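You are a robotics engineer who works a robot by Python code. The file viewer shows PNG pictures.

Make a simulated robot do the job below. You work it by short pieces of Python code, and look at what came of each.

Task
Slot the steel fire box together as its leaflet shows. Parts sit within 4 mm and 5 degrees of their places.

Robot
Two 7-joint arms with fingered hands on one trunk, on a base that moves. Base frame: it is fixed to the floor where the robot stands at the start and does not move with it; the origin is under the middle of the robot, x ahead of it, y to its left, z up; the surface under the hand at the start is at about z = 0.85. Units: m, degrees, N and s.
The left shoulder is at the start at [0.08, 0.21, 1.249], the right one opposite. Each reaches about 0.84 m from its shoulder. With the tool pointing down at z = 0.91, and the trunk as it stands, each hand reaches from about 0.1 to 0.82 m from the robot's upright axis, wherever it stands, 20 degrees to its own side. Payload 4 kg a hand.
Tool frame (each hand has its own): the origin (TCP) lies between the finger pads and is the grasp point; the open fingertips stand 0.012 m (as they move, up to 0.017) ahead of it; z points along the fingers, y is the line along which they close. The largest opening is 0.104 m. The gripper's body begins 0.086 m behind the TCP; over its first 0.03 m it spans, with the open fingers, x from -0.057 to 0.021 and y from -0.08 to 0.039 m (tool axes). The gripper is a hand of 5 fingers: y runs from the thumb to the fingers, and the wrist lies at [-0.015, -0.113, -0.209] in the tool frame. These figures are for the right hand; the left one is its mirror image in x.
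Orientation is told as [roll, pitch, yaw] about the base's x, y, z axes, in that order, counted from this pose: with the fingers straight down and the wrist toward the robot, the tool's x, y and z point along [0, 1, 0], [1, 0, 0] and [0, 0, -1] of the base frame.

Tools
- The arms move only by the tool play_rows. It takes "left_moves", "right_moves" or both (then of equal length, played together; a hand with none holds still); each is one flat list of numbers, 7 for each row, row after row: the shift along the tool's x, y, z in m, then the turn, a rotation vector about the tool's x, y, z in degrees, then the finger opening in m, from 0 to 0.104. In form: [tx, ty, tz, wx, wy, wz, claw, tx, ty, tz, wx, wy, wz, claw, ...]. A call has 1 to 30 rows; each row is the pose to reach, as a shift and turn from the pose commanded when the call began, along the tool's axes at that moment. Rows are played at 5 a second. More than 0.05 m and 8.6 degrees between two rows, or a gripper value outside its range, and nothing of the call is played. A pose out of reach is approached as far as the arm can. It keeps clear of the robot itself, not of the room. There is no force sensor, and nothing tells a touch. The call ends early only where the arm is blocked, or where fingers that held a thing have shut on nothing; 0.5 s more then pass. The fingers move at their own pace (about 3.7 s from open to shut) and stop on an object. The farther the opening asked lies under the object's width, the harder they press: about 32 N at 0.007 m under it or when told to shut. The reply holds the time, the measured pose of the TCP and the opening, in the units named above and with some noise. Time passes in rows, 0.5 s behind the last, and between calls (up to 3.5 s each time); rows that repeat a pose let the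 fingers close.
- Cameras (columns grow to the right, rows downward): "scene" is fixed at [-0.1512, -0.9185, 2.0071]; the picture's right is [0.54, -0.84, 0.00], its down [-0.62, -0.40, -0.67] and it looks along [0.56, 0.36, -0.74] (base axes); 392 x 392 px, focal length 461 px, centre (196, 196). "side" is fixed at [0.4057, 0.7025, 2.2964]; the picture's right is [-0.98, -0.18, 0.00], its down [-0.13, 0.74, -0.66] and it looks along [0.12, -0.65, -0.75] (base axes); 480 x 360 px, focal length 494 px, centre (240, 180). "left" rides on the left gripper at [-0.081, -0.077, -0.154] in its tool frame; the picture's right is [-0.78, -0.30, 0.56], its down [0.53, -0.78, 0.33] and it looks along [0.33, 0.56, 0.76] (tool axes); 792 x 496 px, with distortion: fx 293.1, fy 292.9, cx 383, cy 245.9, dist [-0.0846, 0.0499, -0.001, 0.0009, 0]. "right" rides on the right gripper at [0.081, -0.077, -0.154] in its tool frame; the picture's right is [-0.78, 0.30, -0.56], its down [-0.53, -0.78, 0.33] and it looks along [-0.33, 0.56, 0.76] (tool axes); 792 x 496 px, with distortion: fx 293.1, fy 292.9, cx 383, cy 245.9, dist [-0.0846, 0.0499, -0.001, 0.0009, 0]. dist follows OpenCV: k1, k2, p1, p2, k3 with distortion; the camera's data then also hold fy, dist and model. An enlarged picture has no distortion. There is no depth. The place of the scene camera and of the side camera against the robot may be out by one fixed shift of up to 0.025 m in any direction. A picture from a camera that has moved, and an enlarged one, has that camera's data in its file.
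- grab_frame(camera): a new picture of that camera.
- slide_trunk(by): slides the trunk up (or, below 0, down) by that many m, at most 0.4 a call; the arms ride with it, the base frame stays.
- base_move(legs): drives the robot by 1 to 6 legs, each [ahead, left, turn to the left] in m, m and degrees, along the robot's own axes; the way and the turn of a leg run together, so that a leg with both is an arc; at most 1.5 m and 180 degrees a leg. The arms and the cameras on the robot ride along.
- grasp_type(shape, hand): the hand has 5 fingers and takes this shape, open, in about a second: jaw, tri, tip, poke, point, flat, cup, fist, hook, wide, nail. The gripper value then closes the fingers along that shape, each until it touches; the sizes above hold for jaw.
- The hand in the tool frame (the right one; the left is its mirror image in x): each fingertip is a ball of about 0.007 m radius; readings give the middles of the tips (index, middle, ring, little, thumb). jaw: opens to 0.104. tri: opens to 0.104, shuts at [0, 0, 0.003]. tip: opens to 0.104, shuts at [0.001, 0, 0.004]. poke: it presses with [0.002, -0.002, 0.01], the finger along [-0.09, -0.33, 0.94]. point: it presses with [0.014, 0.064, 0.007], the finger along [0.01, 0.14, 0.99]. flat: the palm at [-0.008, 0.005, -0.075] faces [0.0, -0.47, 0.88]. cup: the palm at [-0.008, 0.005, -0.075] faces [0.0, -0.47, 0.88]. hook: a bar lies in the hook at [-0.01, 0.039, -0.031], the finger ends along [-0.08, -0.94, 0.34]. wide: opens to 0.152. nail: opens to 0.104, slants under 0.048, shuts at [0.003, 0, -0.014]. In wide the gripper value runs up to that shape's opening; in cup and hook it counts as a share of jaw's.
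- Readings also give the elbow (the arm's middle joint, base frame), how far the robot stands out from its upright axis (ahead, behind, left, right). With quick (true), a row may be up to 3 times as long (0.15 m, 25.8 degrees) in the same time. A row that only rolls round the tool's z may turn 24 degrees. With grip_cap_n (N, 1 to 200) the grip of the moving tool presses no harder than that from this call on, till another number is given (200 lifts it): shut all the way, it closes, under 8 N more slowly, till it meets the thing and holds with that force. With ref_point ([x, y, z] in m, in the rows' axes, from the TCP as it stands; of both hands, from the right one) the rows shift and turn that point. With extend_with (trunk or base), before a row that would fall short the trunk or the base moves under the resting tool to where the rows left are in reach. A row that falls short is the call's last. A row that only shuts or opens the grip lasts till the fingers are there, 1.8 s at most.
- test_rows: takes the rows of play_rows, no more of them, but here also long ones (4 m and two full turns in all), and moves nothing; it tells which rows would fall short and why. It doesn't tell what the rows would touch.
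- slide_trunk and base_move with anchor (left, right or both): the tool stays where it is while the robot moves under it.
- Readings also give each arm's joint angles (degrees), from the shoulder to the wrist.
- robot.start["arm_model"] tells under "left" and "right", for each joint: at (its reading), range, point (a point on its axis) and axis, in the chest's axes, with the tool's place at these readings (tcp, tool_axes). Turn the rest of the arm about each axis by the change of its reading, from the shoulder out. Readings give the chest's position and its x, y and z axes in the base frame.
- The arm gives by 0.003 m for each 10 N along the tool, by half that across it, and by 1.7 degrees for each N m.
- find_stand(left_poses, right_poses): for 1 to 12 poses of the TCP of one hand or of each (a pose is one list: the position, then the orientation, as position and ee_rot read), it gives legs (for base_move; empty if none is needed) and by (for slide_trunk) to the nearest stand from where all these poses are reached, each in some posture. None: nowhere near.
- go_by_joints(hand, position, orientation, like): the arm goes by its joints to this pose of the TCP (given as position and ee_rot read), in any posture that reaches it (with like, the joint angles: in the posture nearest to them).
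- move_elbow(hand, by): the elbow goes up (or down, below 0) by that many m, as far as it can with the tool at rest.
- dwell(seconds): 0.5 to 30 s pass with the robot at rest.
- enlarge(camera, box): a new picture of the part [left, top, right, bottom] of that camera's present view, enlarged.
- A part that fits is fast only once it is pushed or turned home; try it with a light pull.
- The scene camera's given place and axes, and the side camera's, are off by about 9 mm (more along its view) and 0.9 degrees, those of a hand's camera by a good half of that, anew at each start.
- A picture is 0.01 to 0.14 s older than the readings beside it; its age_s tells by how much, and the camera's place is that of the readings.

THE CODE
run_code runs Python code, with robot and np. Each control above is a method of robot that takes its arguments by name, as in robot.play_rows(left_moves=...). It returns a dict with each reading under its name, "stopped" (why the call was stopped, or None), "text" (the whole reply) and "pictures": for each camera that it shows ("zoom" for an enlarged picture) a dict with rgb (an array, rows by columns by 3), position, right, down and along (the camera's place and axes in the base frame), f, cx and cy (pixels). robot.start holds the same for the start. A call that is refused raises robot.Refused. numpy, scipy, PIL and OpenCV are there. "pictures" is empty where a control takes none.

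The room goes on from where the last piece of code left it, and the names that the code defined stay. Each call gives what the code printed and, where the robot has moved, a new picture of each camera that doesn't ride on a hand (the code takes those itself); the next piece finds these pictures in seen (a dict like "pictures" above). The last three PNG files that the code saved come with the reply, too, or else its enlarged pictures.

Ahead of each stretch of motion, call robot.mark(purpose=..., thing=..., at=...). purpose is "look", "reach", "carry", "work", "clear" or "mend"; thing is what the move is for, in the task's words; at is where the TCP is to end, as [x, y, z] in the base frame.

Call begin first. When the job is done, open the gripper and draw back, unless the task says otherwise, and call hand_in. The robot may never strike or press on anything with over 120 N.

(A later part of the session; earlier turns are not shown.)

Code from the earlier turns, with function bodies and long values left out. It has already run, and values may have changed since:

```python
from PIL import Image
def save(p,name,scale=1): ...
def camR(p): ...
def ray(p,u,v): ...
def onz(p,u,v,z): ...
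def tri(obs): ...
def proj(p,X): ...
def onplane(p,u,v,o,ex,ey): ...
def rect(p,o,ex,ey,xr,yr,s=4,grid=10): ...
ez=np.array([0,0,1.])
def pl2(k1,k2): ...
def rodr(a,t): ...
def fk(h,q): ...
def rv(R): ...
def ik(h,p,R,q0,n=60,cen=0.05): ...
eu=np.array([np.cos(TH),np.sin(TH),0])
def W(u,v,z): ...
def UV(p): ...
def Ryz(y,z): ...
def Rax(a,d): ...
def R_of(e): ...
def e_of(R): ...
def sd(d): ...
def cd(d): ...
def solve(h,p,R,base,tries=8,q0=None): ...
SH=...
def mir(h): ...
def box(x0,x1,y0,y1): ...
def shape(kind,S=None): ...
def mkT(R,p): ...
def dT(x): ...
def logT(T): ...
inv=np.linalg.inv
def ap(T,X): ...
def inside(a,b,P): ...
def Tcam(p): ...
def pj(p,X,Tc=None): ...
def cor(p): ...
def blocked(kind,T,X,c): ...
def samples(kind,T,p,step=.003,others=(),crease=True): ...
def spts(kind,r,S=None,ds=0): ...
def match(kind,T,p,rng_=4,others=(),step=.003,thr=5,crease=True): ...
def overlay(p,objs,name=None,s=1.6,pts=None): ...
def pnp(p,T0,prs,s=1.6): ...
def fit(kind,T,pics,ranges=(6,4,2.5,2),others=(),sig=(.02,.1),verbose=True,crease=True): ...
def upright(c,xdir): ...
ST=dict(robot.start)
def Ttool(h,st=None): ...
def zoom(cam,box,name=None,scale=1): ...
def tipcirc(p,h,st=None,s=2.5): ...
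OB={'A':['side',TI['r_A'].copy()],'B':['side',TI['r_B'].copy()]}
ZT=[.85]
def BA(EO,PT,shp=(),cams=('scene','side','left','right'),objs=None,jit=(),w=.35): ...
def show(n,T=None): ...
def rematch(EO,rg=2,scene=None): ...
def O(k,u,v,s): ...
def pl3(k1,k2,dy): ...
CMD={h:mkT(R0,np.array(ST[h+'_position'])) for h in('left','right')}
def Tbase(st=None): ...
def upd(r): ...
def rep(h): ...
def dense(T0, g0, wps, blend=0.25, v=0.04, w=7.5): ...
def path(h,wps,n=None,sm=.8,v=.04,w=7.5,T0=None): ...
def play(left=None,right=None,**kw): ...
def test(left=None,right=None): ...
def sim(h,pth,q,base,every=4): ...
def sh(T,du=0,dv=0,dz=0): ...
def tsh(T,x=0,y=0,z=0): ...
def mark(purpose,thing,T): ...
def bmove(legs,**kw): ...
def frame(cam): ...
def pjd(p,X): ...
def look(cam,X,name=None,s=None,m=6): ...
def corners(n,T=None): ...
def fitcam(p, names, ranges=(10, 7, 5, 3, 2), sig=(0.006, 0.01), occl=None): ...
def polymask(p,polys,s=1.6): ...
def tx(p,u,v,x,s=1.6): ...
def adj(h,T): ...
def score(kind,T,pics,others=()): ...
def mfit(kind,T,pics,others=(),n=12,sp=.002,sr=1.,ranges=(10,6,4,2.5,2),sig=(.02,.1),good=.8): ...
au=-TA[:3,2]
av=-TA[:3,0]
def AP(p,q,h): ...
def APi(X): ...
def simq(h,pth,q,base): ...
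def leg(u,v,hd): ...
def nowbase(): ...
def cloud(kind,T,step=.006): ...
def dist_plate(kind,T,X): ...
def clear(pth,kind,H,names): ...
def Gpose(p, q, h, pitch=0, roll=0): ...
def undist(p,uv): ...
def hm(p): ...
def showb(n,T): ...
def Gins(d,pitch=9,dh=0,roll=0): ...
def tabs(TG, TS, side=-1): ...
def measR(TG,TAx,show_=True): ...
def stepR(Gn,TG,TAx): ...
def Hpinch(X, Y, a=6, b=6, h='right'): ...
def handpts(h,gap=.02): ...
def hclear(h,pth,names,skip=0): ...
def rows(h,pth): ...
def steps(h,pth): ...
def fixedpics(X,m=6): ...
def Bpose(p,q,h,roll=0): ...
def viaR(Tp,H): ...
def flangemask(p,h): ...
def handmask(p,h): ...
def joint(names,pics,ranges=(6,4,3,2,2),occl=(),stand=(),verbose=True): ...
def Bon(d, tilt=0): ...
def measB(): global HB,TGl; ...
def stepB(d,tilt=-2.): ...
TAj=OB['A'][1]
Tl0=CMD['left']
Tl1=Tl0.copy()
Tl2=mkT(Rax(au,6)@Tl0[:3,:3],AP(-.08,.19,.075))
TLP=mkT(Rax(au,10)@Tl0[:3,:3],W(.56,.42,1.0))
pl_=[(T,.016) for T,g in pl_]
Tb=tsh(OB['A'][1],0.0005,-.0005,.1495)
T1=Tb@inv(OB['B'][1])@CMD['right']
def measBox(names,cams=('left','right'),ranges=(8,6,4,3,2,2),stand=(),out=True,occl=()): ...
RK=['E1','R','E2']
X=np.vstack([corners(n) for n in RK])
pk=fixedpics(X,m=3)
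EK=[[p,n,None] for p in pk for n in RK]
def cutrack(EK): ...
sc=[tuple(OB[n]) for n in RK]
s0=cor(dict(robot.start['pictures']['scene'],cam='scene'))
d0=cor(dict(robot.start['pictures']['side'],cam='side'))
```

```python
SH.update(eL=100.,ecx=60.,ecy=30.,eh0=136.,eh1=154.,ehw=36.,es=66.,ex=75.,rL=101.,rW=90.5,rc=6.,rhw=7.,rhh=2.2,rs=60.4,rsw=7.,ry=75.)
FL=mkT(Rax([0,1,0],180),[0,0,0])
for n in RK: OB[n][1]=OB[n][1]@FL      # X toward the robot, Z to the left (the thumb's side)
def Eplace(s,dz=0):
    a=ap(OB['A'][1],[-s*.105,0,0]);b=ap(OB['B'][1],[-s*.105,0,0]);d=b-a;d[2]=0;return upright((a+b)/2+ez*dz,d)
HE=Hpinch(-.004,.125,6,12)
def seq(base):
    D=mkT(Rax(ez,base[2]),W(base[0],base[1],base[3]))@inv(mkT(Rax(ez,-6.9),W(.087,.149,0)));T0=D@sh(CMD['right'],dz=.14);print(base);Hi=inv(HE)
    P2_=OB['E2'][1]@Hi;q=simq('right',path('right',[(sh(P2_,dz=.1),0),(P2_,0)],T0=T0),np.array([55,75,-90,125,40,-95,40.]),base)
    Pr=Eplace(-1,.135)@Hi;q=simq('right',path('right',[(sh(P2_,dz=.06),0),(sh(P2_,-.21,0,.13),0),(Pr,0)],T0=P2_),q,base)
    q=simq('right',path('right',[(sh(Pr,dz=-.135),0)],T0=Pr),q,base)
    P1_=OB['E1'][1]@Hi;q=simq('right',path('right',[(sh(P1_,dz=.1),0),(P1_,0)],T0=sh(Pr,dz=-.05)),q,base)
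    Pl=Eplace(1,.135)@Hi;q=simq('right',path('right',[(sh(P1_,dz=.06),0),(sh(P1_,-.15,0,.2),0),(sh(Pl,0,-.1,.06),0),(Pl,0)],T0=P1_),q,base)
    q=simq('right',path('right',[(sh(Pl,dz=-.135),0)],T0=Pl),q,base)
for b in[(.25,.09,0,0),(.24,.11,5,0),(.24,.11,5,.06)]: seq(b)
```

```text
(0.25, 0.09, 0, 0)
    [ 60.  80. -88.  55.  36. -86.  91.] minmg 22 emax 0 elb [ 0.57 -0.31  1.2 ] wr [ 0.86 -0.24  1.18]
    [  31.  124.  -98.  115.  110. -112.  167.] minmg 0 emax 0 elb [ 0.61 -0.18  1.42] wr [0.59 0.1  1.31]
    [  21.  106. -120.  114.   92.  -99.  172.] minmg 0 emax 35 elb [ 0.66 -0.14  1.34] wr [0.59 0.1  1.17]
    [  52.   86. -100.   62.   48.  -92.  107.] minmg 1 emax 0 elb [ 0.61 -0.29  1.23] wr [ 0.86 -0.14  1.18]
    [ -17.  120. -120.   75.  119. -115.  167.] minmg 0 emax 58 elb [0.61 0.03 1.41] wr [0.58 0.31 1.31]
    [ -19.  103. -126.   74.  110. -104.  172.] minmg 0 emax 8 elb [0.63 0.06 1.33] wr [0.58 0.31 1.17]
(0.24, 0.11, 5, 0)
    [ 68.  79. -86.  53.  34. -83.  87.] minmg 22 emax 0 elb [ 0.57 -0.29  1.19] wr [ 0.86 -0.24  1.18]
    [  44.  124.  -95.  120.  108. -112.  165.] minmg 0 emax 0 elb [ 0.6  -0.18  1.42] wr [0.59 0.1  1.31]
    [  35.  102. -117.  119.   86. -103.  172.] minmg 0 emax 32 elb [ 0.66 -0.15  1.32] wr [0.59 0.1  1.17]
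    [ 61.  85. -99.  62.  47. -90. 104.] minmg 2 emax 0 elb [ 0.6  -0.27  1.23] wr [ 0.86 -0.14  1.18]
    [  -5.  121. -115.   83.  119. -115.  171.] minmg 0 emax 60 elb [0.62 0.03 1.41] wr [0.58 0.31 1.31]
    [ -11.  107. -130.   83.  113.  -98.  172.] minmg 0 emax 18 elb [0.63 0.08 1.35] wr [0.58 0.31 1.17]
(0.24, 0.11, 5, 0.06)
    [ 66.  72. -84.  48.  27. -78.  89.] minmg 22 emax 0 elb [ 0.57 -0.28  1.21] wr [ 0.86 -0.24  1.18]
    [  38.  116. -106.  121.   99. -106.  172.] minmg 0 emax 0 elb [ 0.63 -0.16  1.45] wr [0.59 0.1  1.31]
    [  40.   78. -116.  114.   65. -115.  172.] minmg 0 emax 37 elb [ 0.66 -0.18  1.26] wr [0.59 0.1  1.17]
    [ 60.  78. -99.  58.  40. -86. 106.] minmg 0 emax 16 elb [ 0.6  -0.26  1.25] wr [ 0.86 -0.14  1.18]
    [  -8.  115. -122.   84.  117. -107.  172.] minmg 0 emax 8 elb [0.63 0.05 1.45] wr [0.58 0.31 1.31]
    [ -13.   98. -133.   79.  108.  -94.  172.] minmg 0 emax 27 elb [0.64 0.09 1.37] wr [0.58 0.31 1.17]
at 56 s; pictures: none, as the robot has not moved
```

```python
for n in RK: OB[n][1]=OB[n][1]@FL      # X away from the robot, Z to the right (the thumb's side)
def Eplace(s,dz=0):
    a=ap(OB['A'][1],[-s*.105,0,0]);b=ap(OB['B'][1],[-s*.105,0,0]);d=a-b;d[2]=0;return upright((a+b)/2+ez*dz,d)
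def Hp(X,Y,a,b,c=0):
    R=Rax([1,0,0],a)@Rax([0,0,1],b)@Rax([0,1,0],c)@np.array([[-1,0,0],[0,0,-1],[0,-1,0.]]).T;return mkT(R,np.array([0,.001,0])-R@[X,Y,0])
H2=Hp(-.003,.12,12,5,10);H1=Hp(-.003,.12,0,5,0);H2s=Hp(-.003,.12,8,14,10);H1s=Hp(-.003,.12,8,14,0)
print(UV((OB['E2'][1]@inv(H2))[:3,2]))
def seq(base):
    D=mkT(Rax(ez,base[2]),W(base[0],base[1],base[3]))@inv(mkT(Rax(ez,-6.9),W(.087,.149,0)));T0=D@sh(CMD['right'],dz=.14);print(base)
    P2_=OB['E2'][1]@inv(H2);q=simq('right',path('right',[(sh(P2_,dz=.1),0),(P2_,0)],T0=T0),np.array([55,75,-90,125,40,-95,40.]),base)
    Pl=Eplace(1,.135)@inv(H2s);q=simq('right',path('right',[(sh(P2_,dz=.06),0),(sh(P2_,-.22,0,.14),0),(sh(Pl,0,-.1,.02),0),(Pl,0)],T0=P2_),q,base)
    q=simq('right',path('right',[(sh(Pl,dz=-.135),0)],T0=Pl),q,base)
    P1_=OB['E1'][1]@inv(H1);q=simq('right',path('right',[(sh(P1_,dz=.1),0),(P1_,0)],T0=sh(Pl,dz=-.05)),q,base)
    Pr=Eplace(-1,.135)@inv(H1s);q=simq('right',path('right',[(sh(P1_,dz=.06),0),(sh(P1_,-.17,0.03,.14),0),(Pr,0)],T0=P1_),q,base)
    q=simq('right',path('right',[(sh(Pr,dz=-.135),0)],T0=Pr),q,base)
for b in[(.265,-.11,3,0),(.26,-.12,3,0.04)]: seq(b)
Tup=sh(CMD['right'],dz=.085);Tup2=mkT(Rax(ez,15)@Tup[:3,:3],Tup[:3,3]+W(.04,-.04,.06))
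pth=[(CMD['right'],.028)]+[(T,.028) for T,g in path('right',[(Tup,.028,.6),(Tup2,.028)])];hclear('right',pth,['B','A']);r=test(right=pth)
```

```text
[ 0.1528  0.1785 -0.972 ]
(0.265, -0.11, 3, 0)
    [  61.   72.  -63.   37.  105.  -95. -107.] minmg 17 emax 0 elb [ 0.6  -0.49  1.15] wr [ 0.9  -0.53  1.17]
    [  4.  83. -71.  86.  81. -65. -13.] minmg 9 emax 0 elb [ 0.7  -0.23  1.21] wr [0.64 0.05 1.3 ]
    [  5.  64. -78.  84.  67. -55. -19.] minmg 42 emax 0 elb [ 0.67 -0.24  1.12] wr [0.64 0.05 1.17]
    [ 52.  75. -71.  47. 101. -90. -83.] minmg 20 emax 0 elb [ 0.63 -0.46  1.17] wr [ 0.92 -0.39  1.19]
    [ 45.  77. -69. 110. 104. -73. -26.] minmg 21 emax 0 elb [ 0.66 -0.43  1.18] wr [ 0.68 -0.16  1.3 ]
    [ 51.  58. -87. 108.  87. -66. -39.] minmg 36 emax 0 elb [ 0.61 -0.44  1.09] wr [ 0.68 -0.16  1.16]
(0.26, -0.12, 3, 0.04)
    [  59.   69.  -63.   34.  103.  -93. -110.] minmg 20 emax 0 elb [ 0.6  -0.49  1.17] wr [ 0.9  -0.53  1.17]
    [  3.  78. -73.  84.  77. -62. -16.] minmg 8 emax 0 elb [ 0.68 -0.23  1.22] wr [0.64 0.05 1.3 ]
    [  4.  60. -78.  79.  65. -51. -23.] minmg 47 emax 0 elb [ 0.65 -0.25  1.14] wr [0.64 0.05 1.17]
    [ 49.  71. -70.  43.  98. -87. -86.] minmg 23 emax 0 elb [ 0.63 -0.45  1.19] wr [ 0.92 -0.39  1.19]
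    [ 44.  72. -75. 109.  98. -70. -29.] minmg 24 emax 0 elb [ 0.64 -0.44  1.19] wr [ 0.68 -0.16  1.3 ]
    [ 50.  53. -90. 103.  83. -63. -43.] minmg 38 emax 0 elb [ 0.59 -0.44  1.11] wr [ 0.68 -0.16  1.16]
hand clear right {'B': (np.float64(8.0), 0, 13), 'A': (np.float64(91.6), 0, 12), 'table': np.float64(51.1)}
test 10 rows: every row is in reach
right fingertips at the last pose, as now bent (base frame): [[0.587, -0.103, 1.061], [0.587, -0.119, 1.061], [0.59, -0.138, 1.068], [0.597, -0.15, 1.081], [0.576, -0.113, 1.061]]
at 56 s; pictures: scene, side
```

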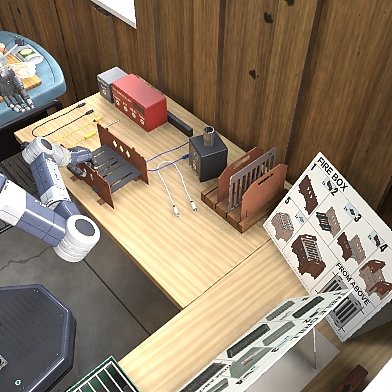

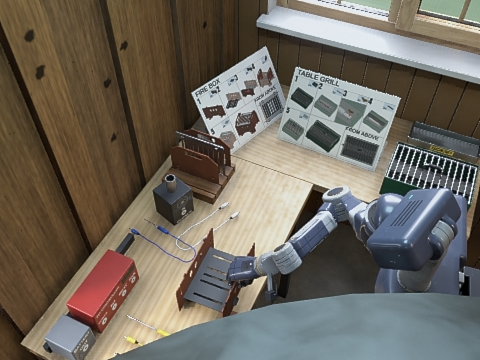

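```python
mark('clear','second side plate',Tup2)
r=play(right=pth);print(UV(ST['right_elbow']))
ps=measBox(['A','B','G'],cams=(),out=False,ranges=(4,3,2))
mark('reach','end plate',OB['E2'][1]@inv(H2))
r=bmove([leg(.265,-.11,3)],anchor='left');print(nowbase(),UV(ST['right_elbow']),UV(ST['left_elbow']))
```

```text
right t 60.2 uvz [ 587.8   43.3 1064.1] err mm [-3.1  1.9  2.1] deg(uvz) [-0.1  -0.01 -0.06] gap 0.0272 q [57.9, 70.3, -73.9, 117.4, 53.3, -77.9, 25.1]
[ 0.3624 -0.2757  1.1415]
scene/A:360/501 scene/B:154/183 scene/G:466/569 side/A:416/524 side/B:342/573 side/G:613/762
{'scene': ([-0.0, -0.1, 0.0], [0.0, -0.0, -0.0]), 'side': ([0.1, -0.0, 0.1], [0.0, 0.0, 0.0])}
  A pqh [ 0.8 -0.8  0.2] X [-0.0019 -1.      0.0001] Y [-0.0004  0.0001  1.    ]
  B pqh [-148.7   -0.3    0.2] X [ 0.0001 -1.      0.    ] Y [-0.0004 -0.      1.    ]
  G pqh [-73.2  -2.1  38.6] X [ 0.0021  1.     -0.0008] Y [-1.      0.0021 -0.    ]
B in A [[-105.2, 0.1, 149.7], [104.8, 0.1, 149.3], [-105.2, 122.1, 149.7], [104.8, 122.1, 149.3]]
left t 67.3 uvz [557.5 422.2 999.6] err mm [ 0.1 -2.  -1.2] deg(uvz) [-0.11  0.05  0.03] gap 0.017 q [71.4, 74.1, -73.2, 62.5, 89.1, -102.7, 64.4]
right t 67.3 uvz [ 779.8 -126.9 1062.9] err mm [-3.4  1.3  2.1] deg(uvz) [-0.1  -0.03 -0.06] gap 0.0272 q [57.9, 70.4, -73.9, 117.2, 53.3, -77.9, 25.0]
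base [0.2241, -0.1788, 3.2] [ 0.2631 -0.1138  0.    ]
(np.float64(0.26566979988922484), np.float64(-0.10937041385502404), np.float64(3.158536600022209), np.float64(0.00039999999999995595)) [ 0.6085 -0.4809  1.1449] [0.2546 0.3998 1.1625]
at 67 s; pictures: scene, side, 268_zoom.png, 270_zoom.png
```

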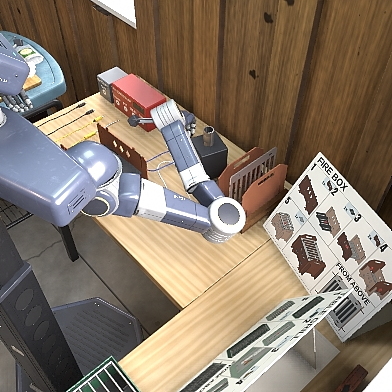

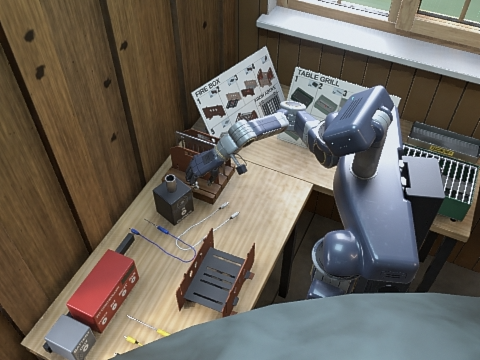

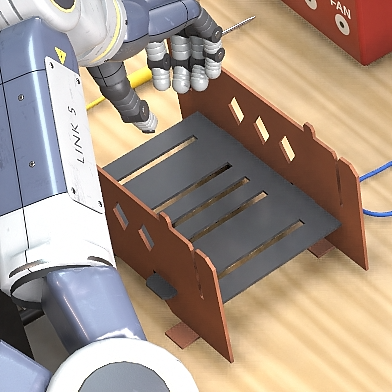

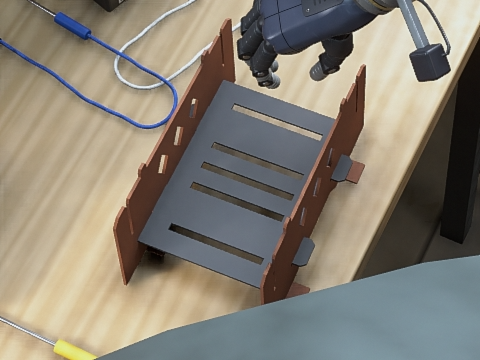

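```python
H2=Hp(-.003,.12,13,2,9);TgE=OB['E2'][1]@inv(H2)
Tp=adj('right',sh(TgE,0,.002,.085))
pth=path('right',[(sh(Tp,-.02,.04,.02),.016),(Tp,.016)]);hclear('right',pth,RK);hclear('right',[(sh(TgE,0,.028*d-.002,d),.016) for d in np.linspace(0,.08,9)],RK);r=test(right=pth)
mark('reach','end plate',TgE)
r=play(right=pth);print(UV(ST['right_elbow']))
p=hm(look('right',np.vstack([corners('E2'),corners('R')])));q,e=fitcam(p,RK,ranges=(8,6,4,3,2))
Dw=Tcam(p)@inv(Tcam(q));print('rack as the hand sees it',UV((Dw@TgE)[:3,3]-TgE[:3,3])*1000)
_=overlay(q,[tuple(OB[n]) for n in RK],'a.png');save(frame('right'),'b.png',1.5)
```

```text
hand clear right {'E1': (np.float64(35.0), 5, 4), 'R': (np.float64(23.8), 6, 4), 'E2': (np.float64(25.4), 10, 4), 'table': np.float64(195.2)}
hand clear right {'E1': (np.float64(55.7), 0, 10), 'R': (np.float64(5.8), 0, 10), 'E2': (np.float64(2.9), 0, 9), 'table': np.float64(113.1)}
test 11 rows: every row is in reach
right fingertips at the last pose, as now bent (base frame): [[0.768, -0.579, 1.066], [0.785, -0.583, 1.068], [0.8, -0.588, 1.075], [0.812, -0.59, 1.089], [0.765, -0.622, 1.059]]
right t 69.9 uvz [ 900.3 -378.9 1065.2] err mm [-2.6  0.5  2.4] deg(uvz) [-0.    0.05  0.03] gap 0.0161 q [63.6, 78.0, -57.4, 43.4, 107.2, -100.2, -94.7]
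[ 0.6001 -0.5028  1.177 ]
['E1', 'R', 'E2'] [(180, 257), (607, 722), (248, 393)] 0.16 [-0.1  0.2 -2.5] [-0.19 -0.03 -0.13]
rack as the hand sees it [ 0.4893  2.7393 -1.1107]
at 70 s; pictures: scene, side, a.png, b.png
```

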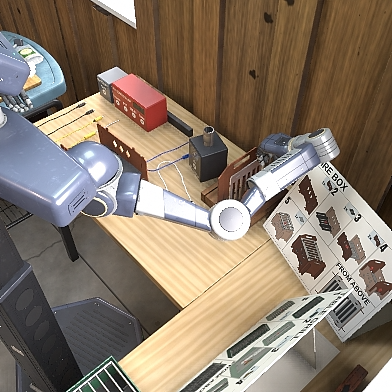

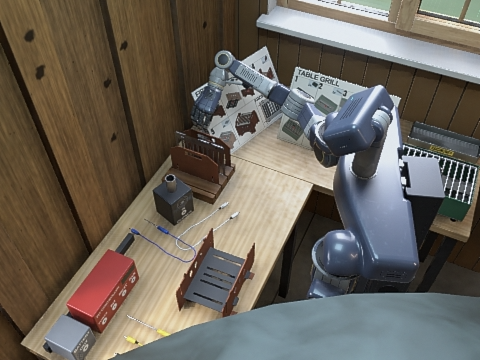

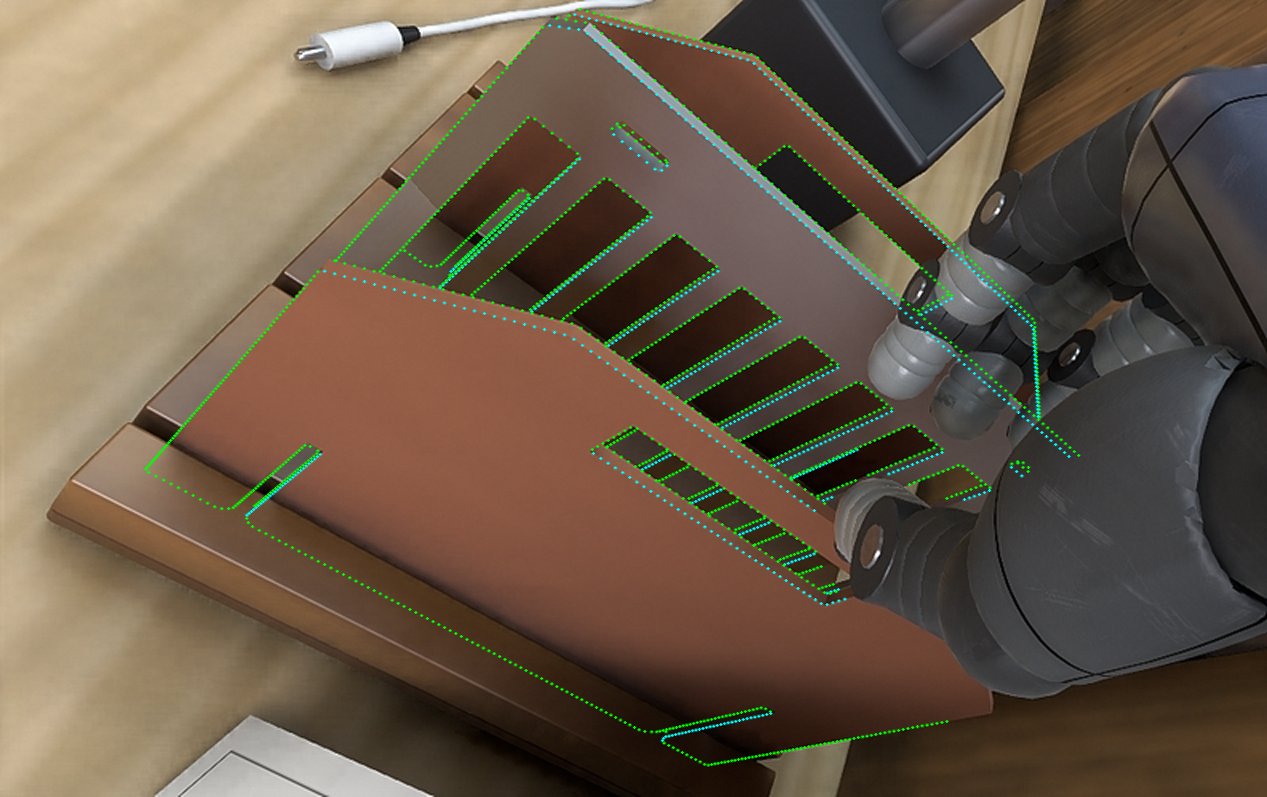

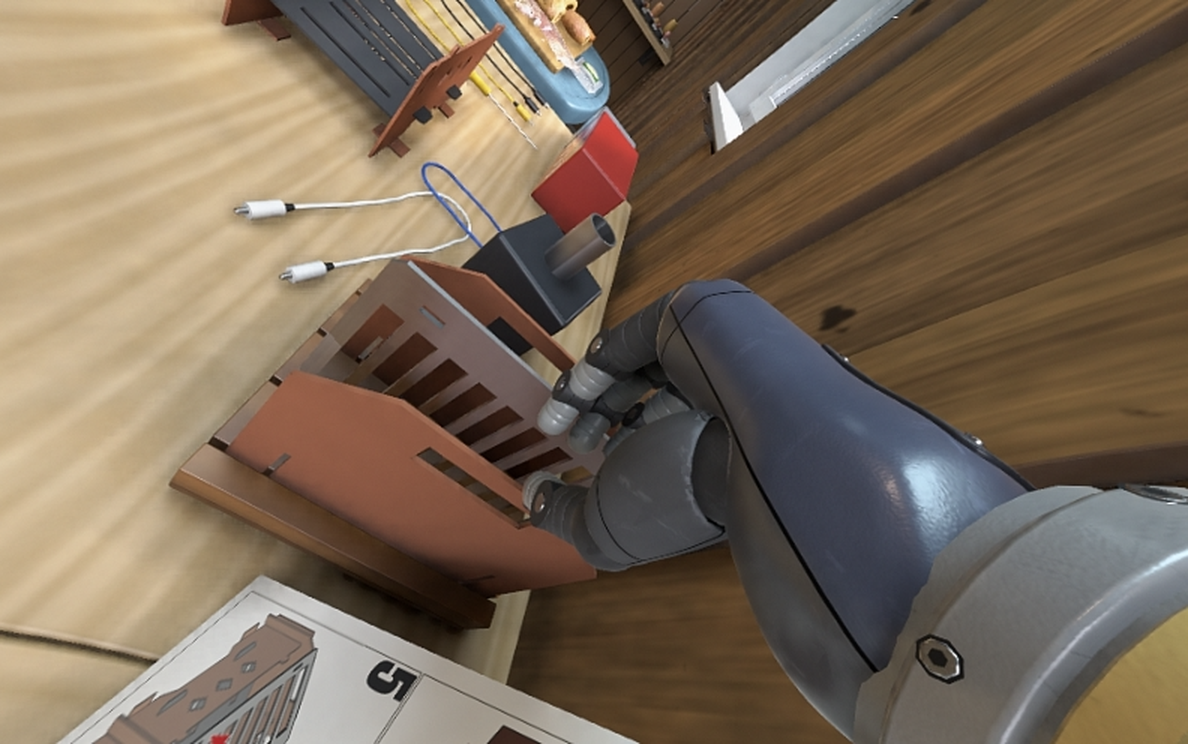

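```python
TE=Dw@OB['E2'][1];Ta=adj('right',sh(TE@inv(H2),0,-.001,0));H2=Hp(-.003,.12,9,9,9);Tc_=adj('right',TE@inv(H2))
Tm=path('right',[(Tc_,0)],n=2,sm=0,T0=Ta)[0][0]
mark('reach','end plate',Tc_)
r=play(right=path('right',[(sh(Ta,0,.002,.06),.016),(Ta,.016)],v=.02)+[(Tm,.012),(Tc_,.007),(Tc_,0.)]);print(ST['right_fingertips'])
p=hm(look('right',corners('E2')));T=mfit('end',TE,[p],n=4,sp=.001,sr=.5,good=.6);H2=inv(Ttool('right'))@T;print(H2);show('E2',T)
_=overlay(p,[('end',T)],'a.png')
```

```text
right t 72.9 uvz [ 899.7 -378.4  979.8] err mm [-3.1 -0.6  3.3] deg(uvz) [ 0.11 -0.06 -0.29] gap 0.0056 q [60.1, 72.7, -61.9, 38.3, 101.3, -97.6, -106.7]
[[0.0043, 0.009, 0.0032], [-0.0114, 0.0079, 0.0013], [-0.0283, 0.006, 0.0], [-0.0418, 0.0074, -0.0116], [0.0002, -0.0043, 0.0003]]
end score 0.51 tries 4
[[-0.9765 -0.1591  0.1454  0.0168]
 [-0.1699  0.1533 -0.9735 -0.0154]
 [ 0.1326 -0.9753 -0.1767  0.1177]
 [ 0.      0.      0.      1.    ]]
  E2 uvz [ 901.3 -380.7  859.9] X [ 1.     -0.004  -0.0018] Y [0.002  0.0466 0.9989]
at 73 s; pictures: scene, side, a.png
```

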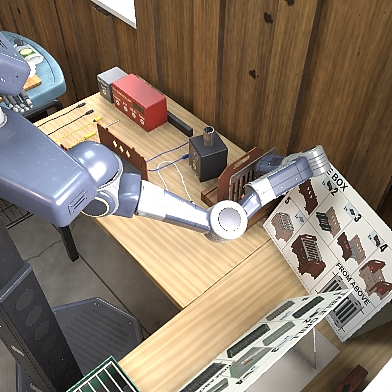

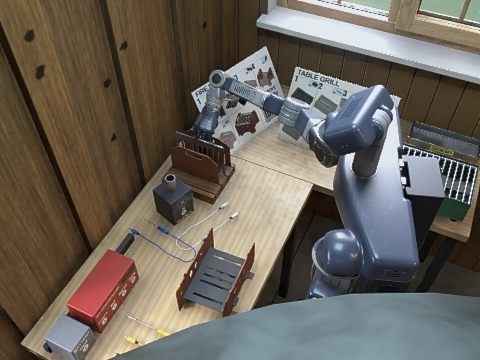

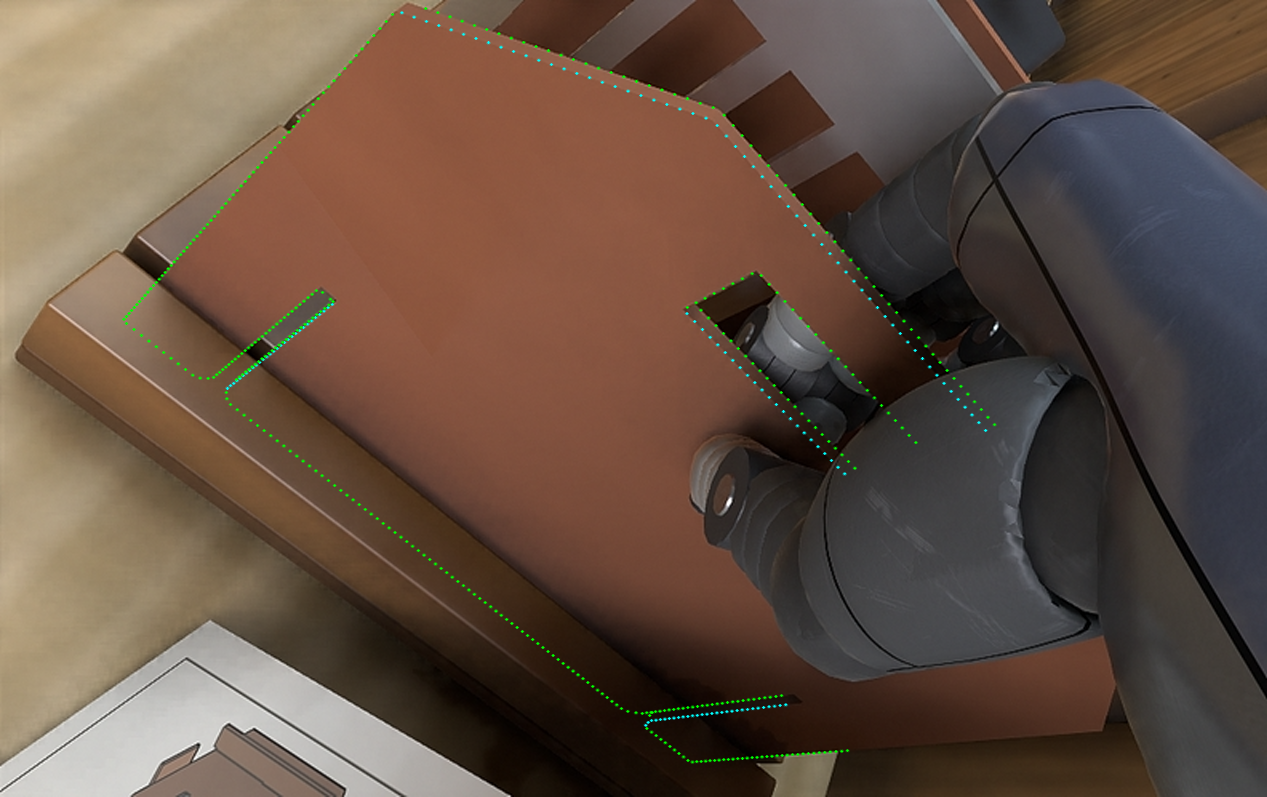

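```python
T0=CMD['right'];Pl=adj('right',Eplace(1,.158)@inv(H2))
pth=path('right',[(sh(T0,0,0,.05),0.,.4),(sh(T0,-.12,-.004,.13),0.),(sh(T0,-.245,.01,.16),0.),(sh(Pl,0,-.08,.012),0.),(Pl,0.,.7)],v=.04)
clear(pth,'end',H2,['R','E1','A','B']);steps('right',pth);r=test(right=pth)
if 'every row' in r['text']:
    mark('carry','end plate',Eplace(1)@inv(H2))
    r=play(right=pth);print(ST['right_fingertips'],UV(ST['right_elbow']))
    T=Ttool('right')@H2;pE=hm(look('right',corners('E2',T),m=25));T=mfit('end',T,[pE],n=10,sp=.002,sr=2,good=.7,ranges=(20,14,10,6,4,2.5,2));showb('E2',T);print(inv(Ttool('right'))@T)
    sc=[('end',T)]+[tuple(OB[n]) for n in'ABG'];_=overlay(pE,sc,'a.png')
    X=np.vstack([corners('E2',T),corners('A'),corners('B')]);pL=hm(look('left',X));_=overlay(pL,sc,'b.png');pS=hm(look('side',X));_=overlay(pS,sc,'c.png',2.5);TE=T
```

```text
clear mm {'R': 42, 'E1': 55, 'A': 27, 'B': 28} table 5
max step 0.0398 0.33 28
test 28 rows: every row is in reach
right fingertips at the last pose, as now bent (base frame): [[0.643, 0.023, 1.127], [0.657, 0.021, 1.131], [0.674, 0.019, 1.135], [0.685, 0.017, 1.149], [0.646, 0.011, 1.129]]
right t 79.6 uvz [ 617.9  182.6 1129.8] err mm [-4.2  0.2  2.2] deg(uvz) [-0.33  0.01 -0.02] gap 0.0039 q [7.9, 94.7, -80.0, 89.3, 87.4, -54.2, -2.9]
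[[0.0076, 0.008, 0.0032], [-0.0102, 0.0061, 0.002], [-0.0279, 0.0037, -0.0005], [-0.0418, 0.0074, -0.0116], [0.0015, -0.0049, -0.0002]] [ 0.7024 -0.2479  1.2698]
end score 0.63 tries 10
  E2 pqh [-74.7 103.2 157.5] X [ 0.9999 -0.0153 -0.0078] Y [0.0082 0.0216 0.9997]
[[-0.9729 -0.1675  0.1591  0.0165]
 [-0.1869  0.1657 -0.9683 -0.0165]
 [ 0.1358 -0.9718 -0.1926  0.1171]
 [ 0.      0.      0.      1.    ]]
at 80 s; pictures: scene, side, a.png, b.png, c.png
```

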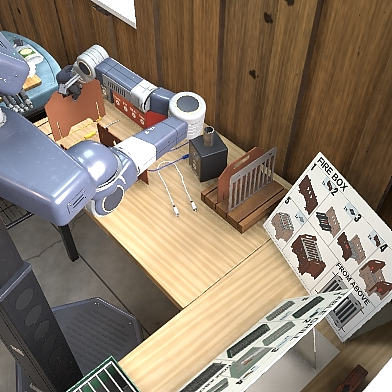

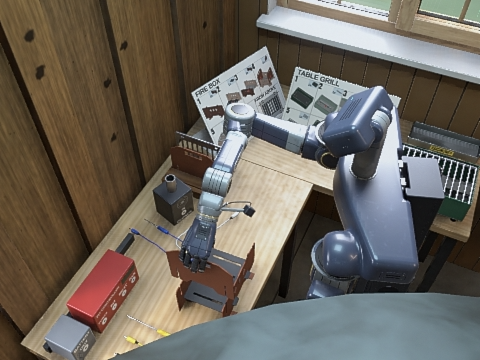

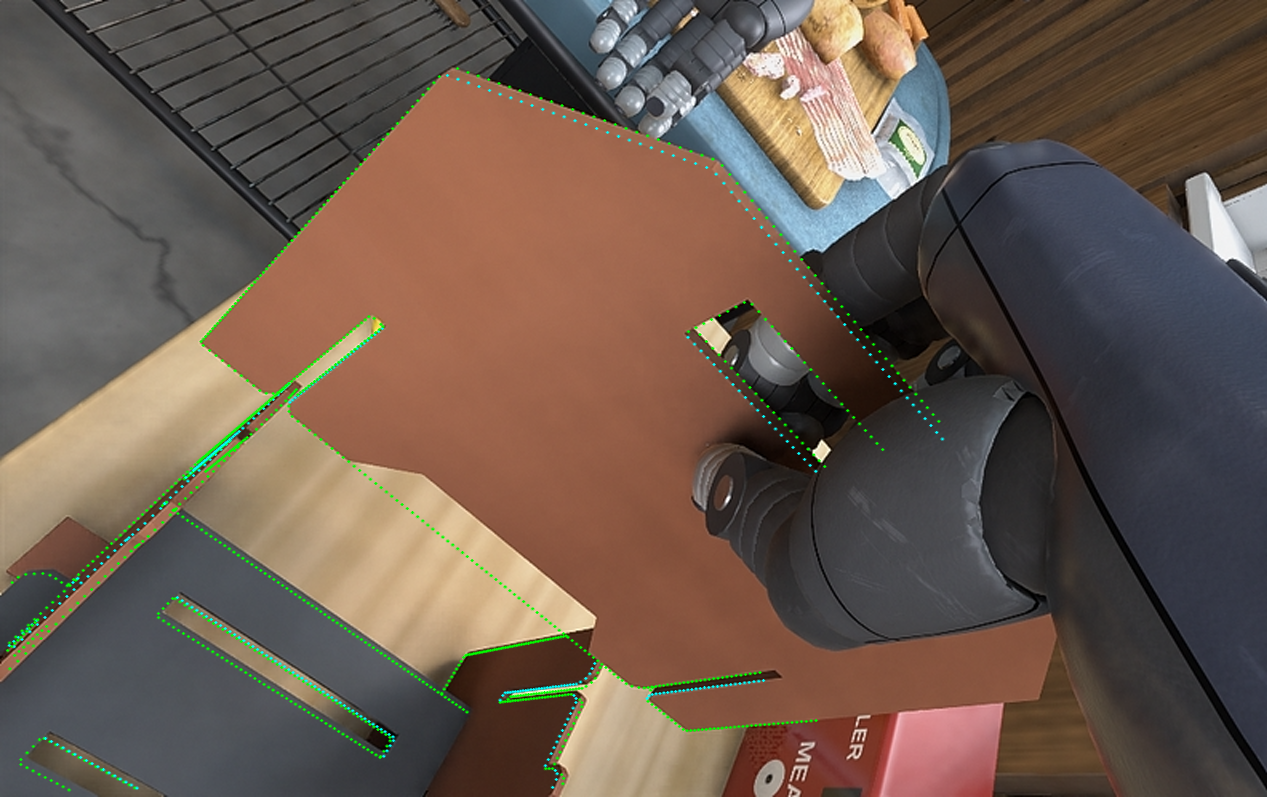

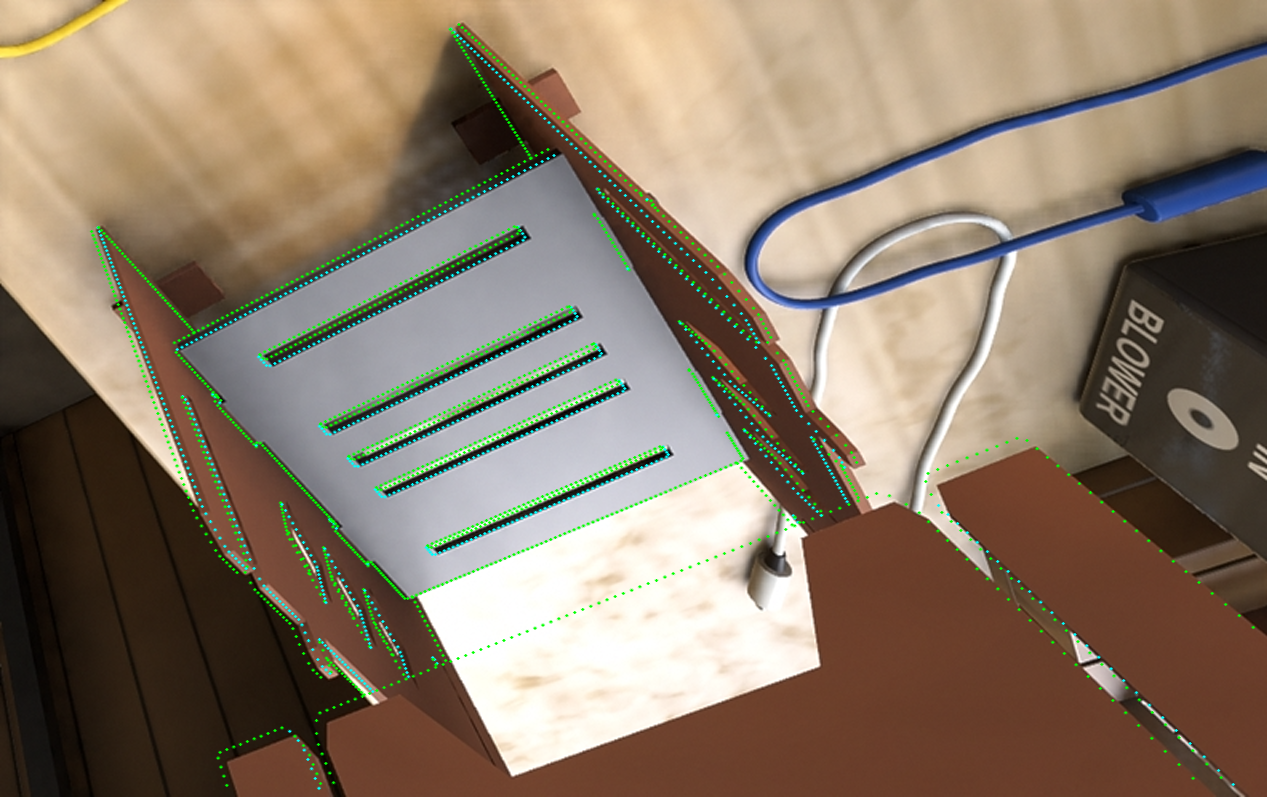

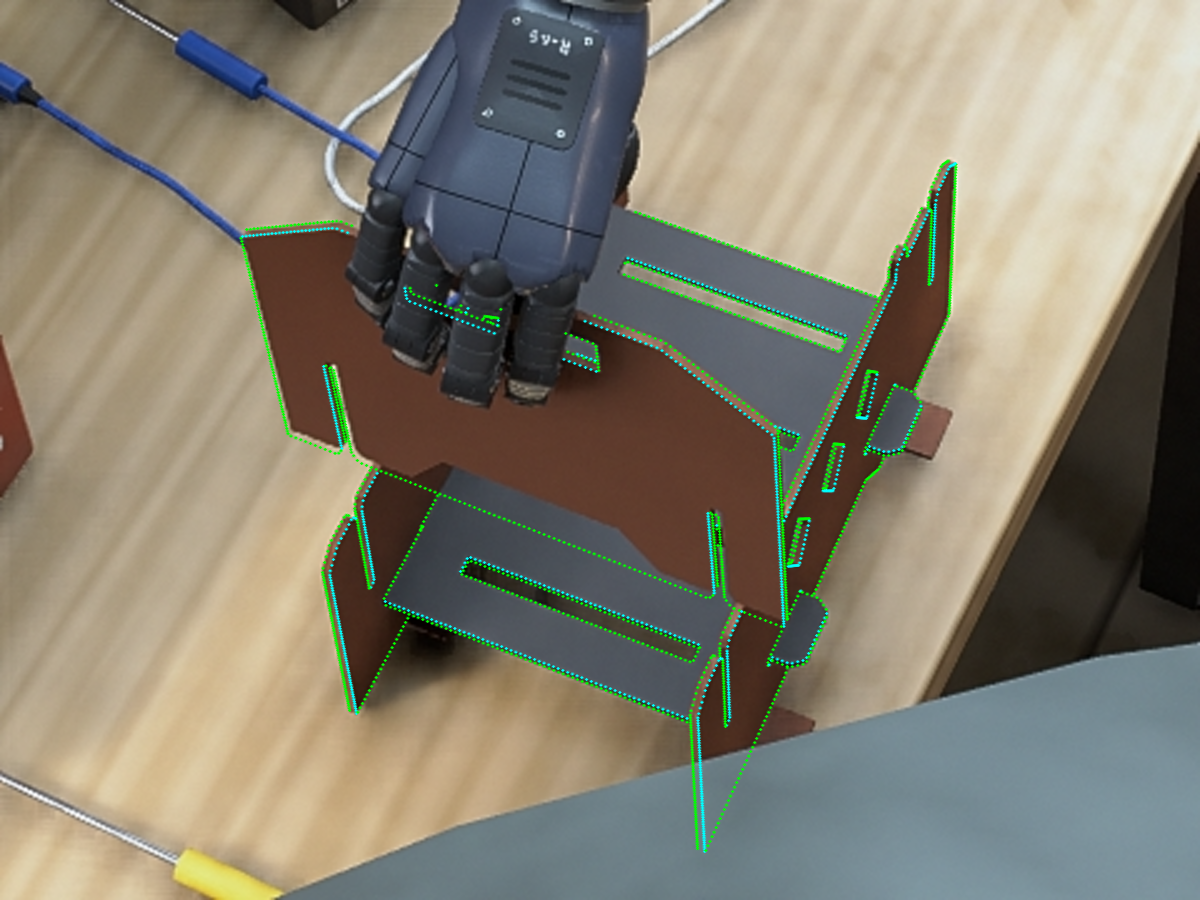

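```python
o_=ap(TE,[0,0,.0015])
for n,(u,v) in dict(a1=(348,460),a2=(423,474),a3=(596,615),a4=(594,657),corner=(201,343),stop=(378,321)).items(): print(n,onplane(cor(pE),u/1.6,v/1.6,o_,TE[:3,0],TE[:3,1]).round(1))
_shape0=shape;SH.update(ea1=55.,ea2=35.,eah=20.,eb=0.5,ecw=2.5,ech=5.)
def shape(kind,S=None):
    if kind!='end': return _shape0(kind,S)
    g=type('o',(),S or SH)
    h=[(g.ea2,g.eah),(g.ea1,g.eb),(g.ex-g.esw-g.ecw,g.eb),(g.ex-g.esw,g.eb+g.ech),(g.ex-g.esw,g.es),(g.ex+g.esw,g.es),(g.ex+g.esw,g.eb+g.ech),(g.ex+g.esw+g.ecw,g.eb),(g.eL,g.eb),(g.eL,g.eH-g.ecy),(g.ecx,g.eH)]
    L=[np.array(l,float)/1000 for l in(mir(h),box(-g.ehw,g.ehw,g.eh0,g.eh1))];return np.vstack(L),np.vstack([np.roll(l,-1,0) for l in L]),g.t/2000
v_=[onplane(cor(pE),u/1.6,v/1.6,o_,TE[:3,0],TE[:3,1]) for u,v in((348,460),(423,474))];SH.update(ea1=-v_[0][0],ea2=-v_[1][0],eah=v_[1][1])
pSc=hm(look('scene',corners('E2',TE)));pE2=hm(look('right',np.vstack([corners('A'),corners('B')])))
EE=[]
for p in(pE,pL,pS,pSc):
    p.pop('jit',None);T=mfit('end',TE,[p],n=6,sp=.001,sr=.4,good=.7,ranges=(12,8,5,3,2) if p['cam'] in('left','right') else (4,3,2));showb(p['cam'],T);EE.append([p,'E2',match('end',T,p,3)])
OB['E2'][1]=TE;zt=ZT[0];BA(EE,[],shp=['ea1','ea2','eah','eb','ecw','ech','es','esw','ex'],cams=[],jit=[pE['grp'],pL['grp']]);ZT[0]=zt
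joint(['A','B','G','E2'],[pE,pE2,pL,pS,pSc],ranges=(8,6,4,3,2,2))
def relE(n,s):
    E=inv(Eplace(s))@OB[n][1];print('slot mouths/top in place frame (along, up, to the right)',(ap(E,[[-.075,0,0],[.075,0,0],[0,.167,0]])*1000).round(1).tolist())
relE('E2',1);sc=[tuple(OB[n]) for n in['A','B','G','E2']];overlay(pE,sc,'a.png');overlay(pL,sc,'b.png');_=overlay(pE2,sc,'c.png')
```

```text
a1 [-49.9   0.6]
a2 [-35.   22.9]
a3 [34.3 23.8]
a4 [53.2  0.6]
corner [-99.8   0.3]
stop [-75.   66.2]
end score 0.73 tries 1
  right pqh [-74.7 103.1 157.5] X [ 0.9999 -0.0144 -0.0075] Y [0.0079 0.0225 0.9997]
end score 0.78 tries 1
  left pqh [-73.8  99.9 158.1] X [ 1.     -0.0086 -0.0039] Y [0.0045 0.0592 0.9982]
end score 0.73 tries 1
  side pqh [-74.3 100.1 155.5] X [ 0.9999 -0.0121 -0.0059] Y [0.0064 0.0349 0.9994]
end score 0.87 tries 1
  scene pqh [-74.1 103.3 155.7] X [ 0.9998 -0.0192 -0.0031] Y [0.0037 0.0243 0.9997]
cost 10.8 n 1228 zt 0.85 {'ea1': np.float64(49.76), 'ea2': np.float64(34.77), 'eah': np.float64(23.99), 'eb': np.float64(1.93), 'ecw': np.float64(2.47), 'ech': np.float64(5.13), 'es': np.float64(66.47), 'esw': np.float64(2.0), 'ex': np.float64(75.05)}
  jit r79.6 [-0.5  0.3 -0.5] [-0.08 -0.07 -0.  ]
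  jit l79.6 [-0.3  0.1  0.2] [ 0.01 -0.09  0.05]
  E2 uvz [ 619.7  182.3 1009.7] X [ 0.9993  0.0355 -0.0072] Y [0.0061 0.031  0.9995]
right/A:103/128 right/B:143/208 right/G:165/205 right/E2:266/348 right/A:205/240 right/B:229/360 right/G:419/524 right/E2:76/93 left/A:257/325 left/B:280/384 left/G:536/770 left/E2:104/138 side/A:148/181 side/B:311/540 side/G:311/417 side/E2:328/448 scene/A:97/126 scene/B:12/14 scene/G:7/10 scene/E2:288/339
{'left': ([-0.7, -0.4, -0.1], [-0.05, -0.08, 0.06]), 'right': ([-0.3, 0.3, -0.8], [-0.12, -0.06, -0.03]), 'scene': ([0.1, -0.3, 0.2], [0.01, -0.0, 0.0]), 'side': ([-0.1, -0.1, 0.1], [0.0, -0.01, 0.01])}
  A pqh [ 1.3 -0.8  0.5] X [-0.0017 -1.      0.0014] Y [-0.0003  0.0013  1.    ]
  B pqh [-148.2   -0.4    0.1] X [ 0.0001 -1.     -0.0017] Y [ 0.0001 -0.0018  1.    ]
  G pqh [-72.7  -1.9  38.9] X [0.0022 1.     0.0008] Y [-1.      0.0022 -0.0006]
  E2 pqh [-74.8 101.3 156.9] X [ 0.9999 -0.0144 -0.0073] Y [0.0079 0.032  0.9995]
slot mouths/top in place frame (along, up, to the right) [[-76.4, 157.1, 2.3], [73.6, 156.0, 3.9], [-0.1, 323.5, -2.3]]
at 80 s; pictures: a.png, b.png, c.png
```

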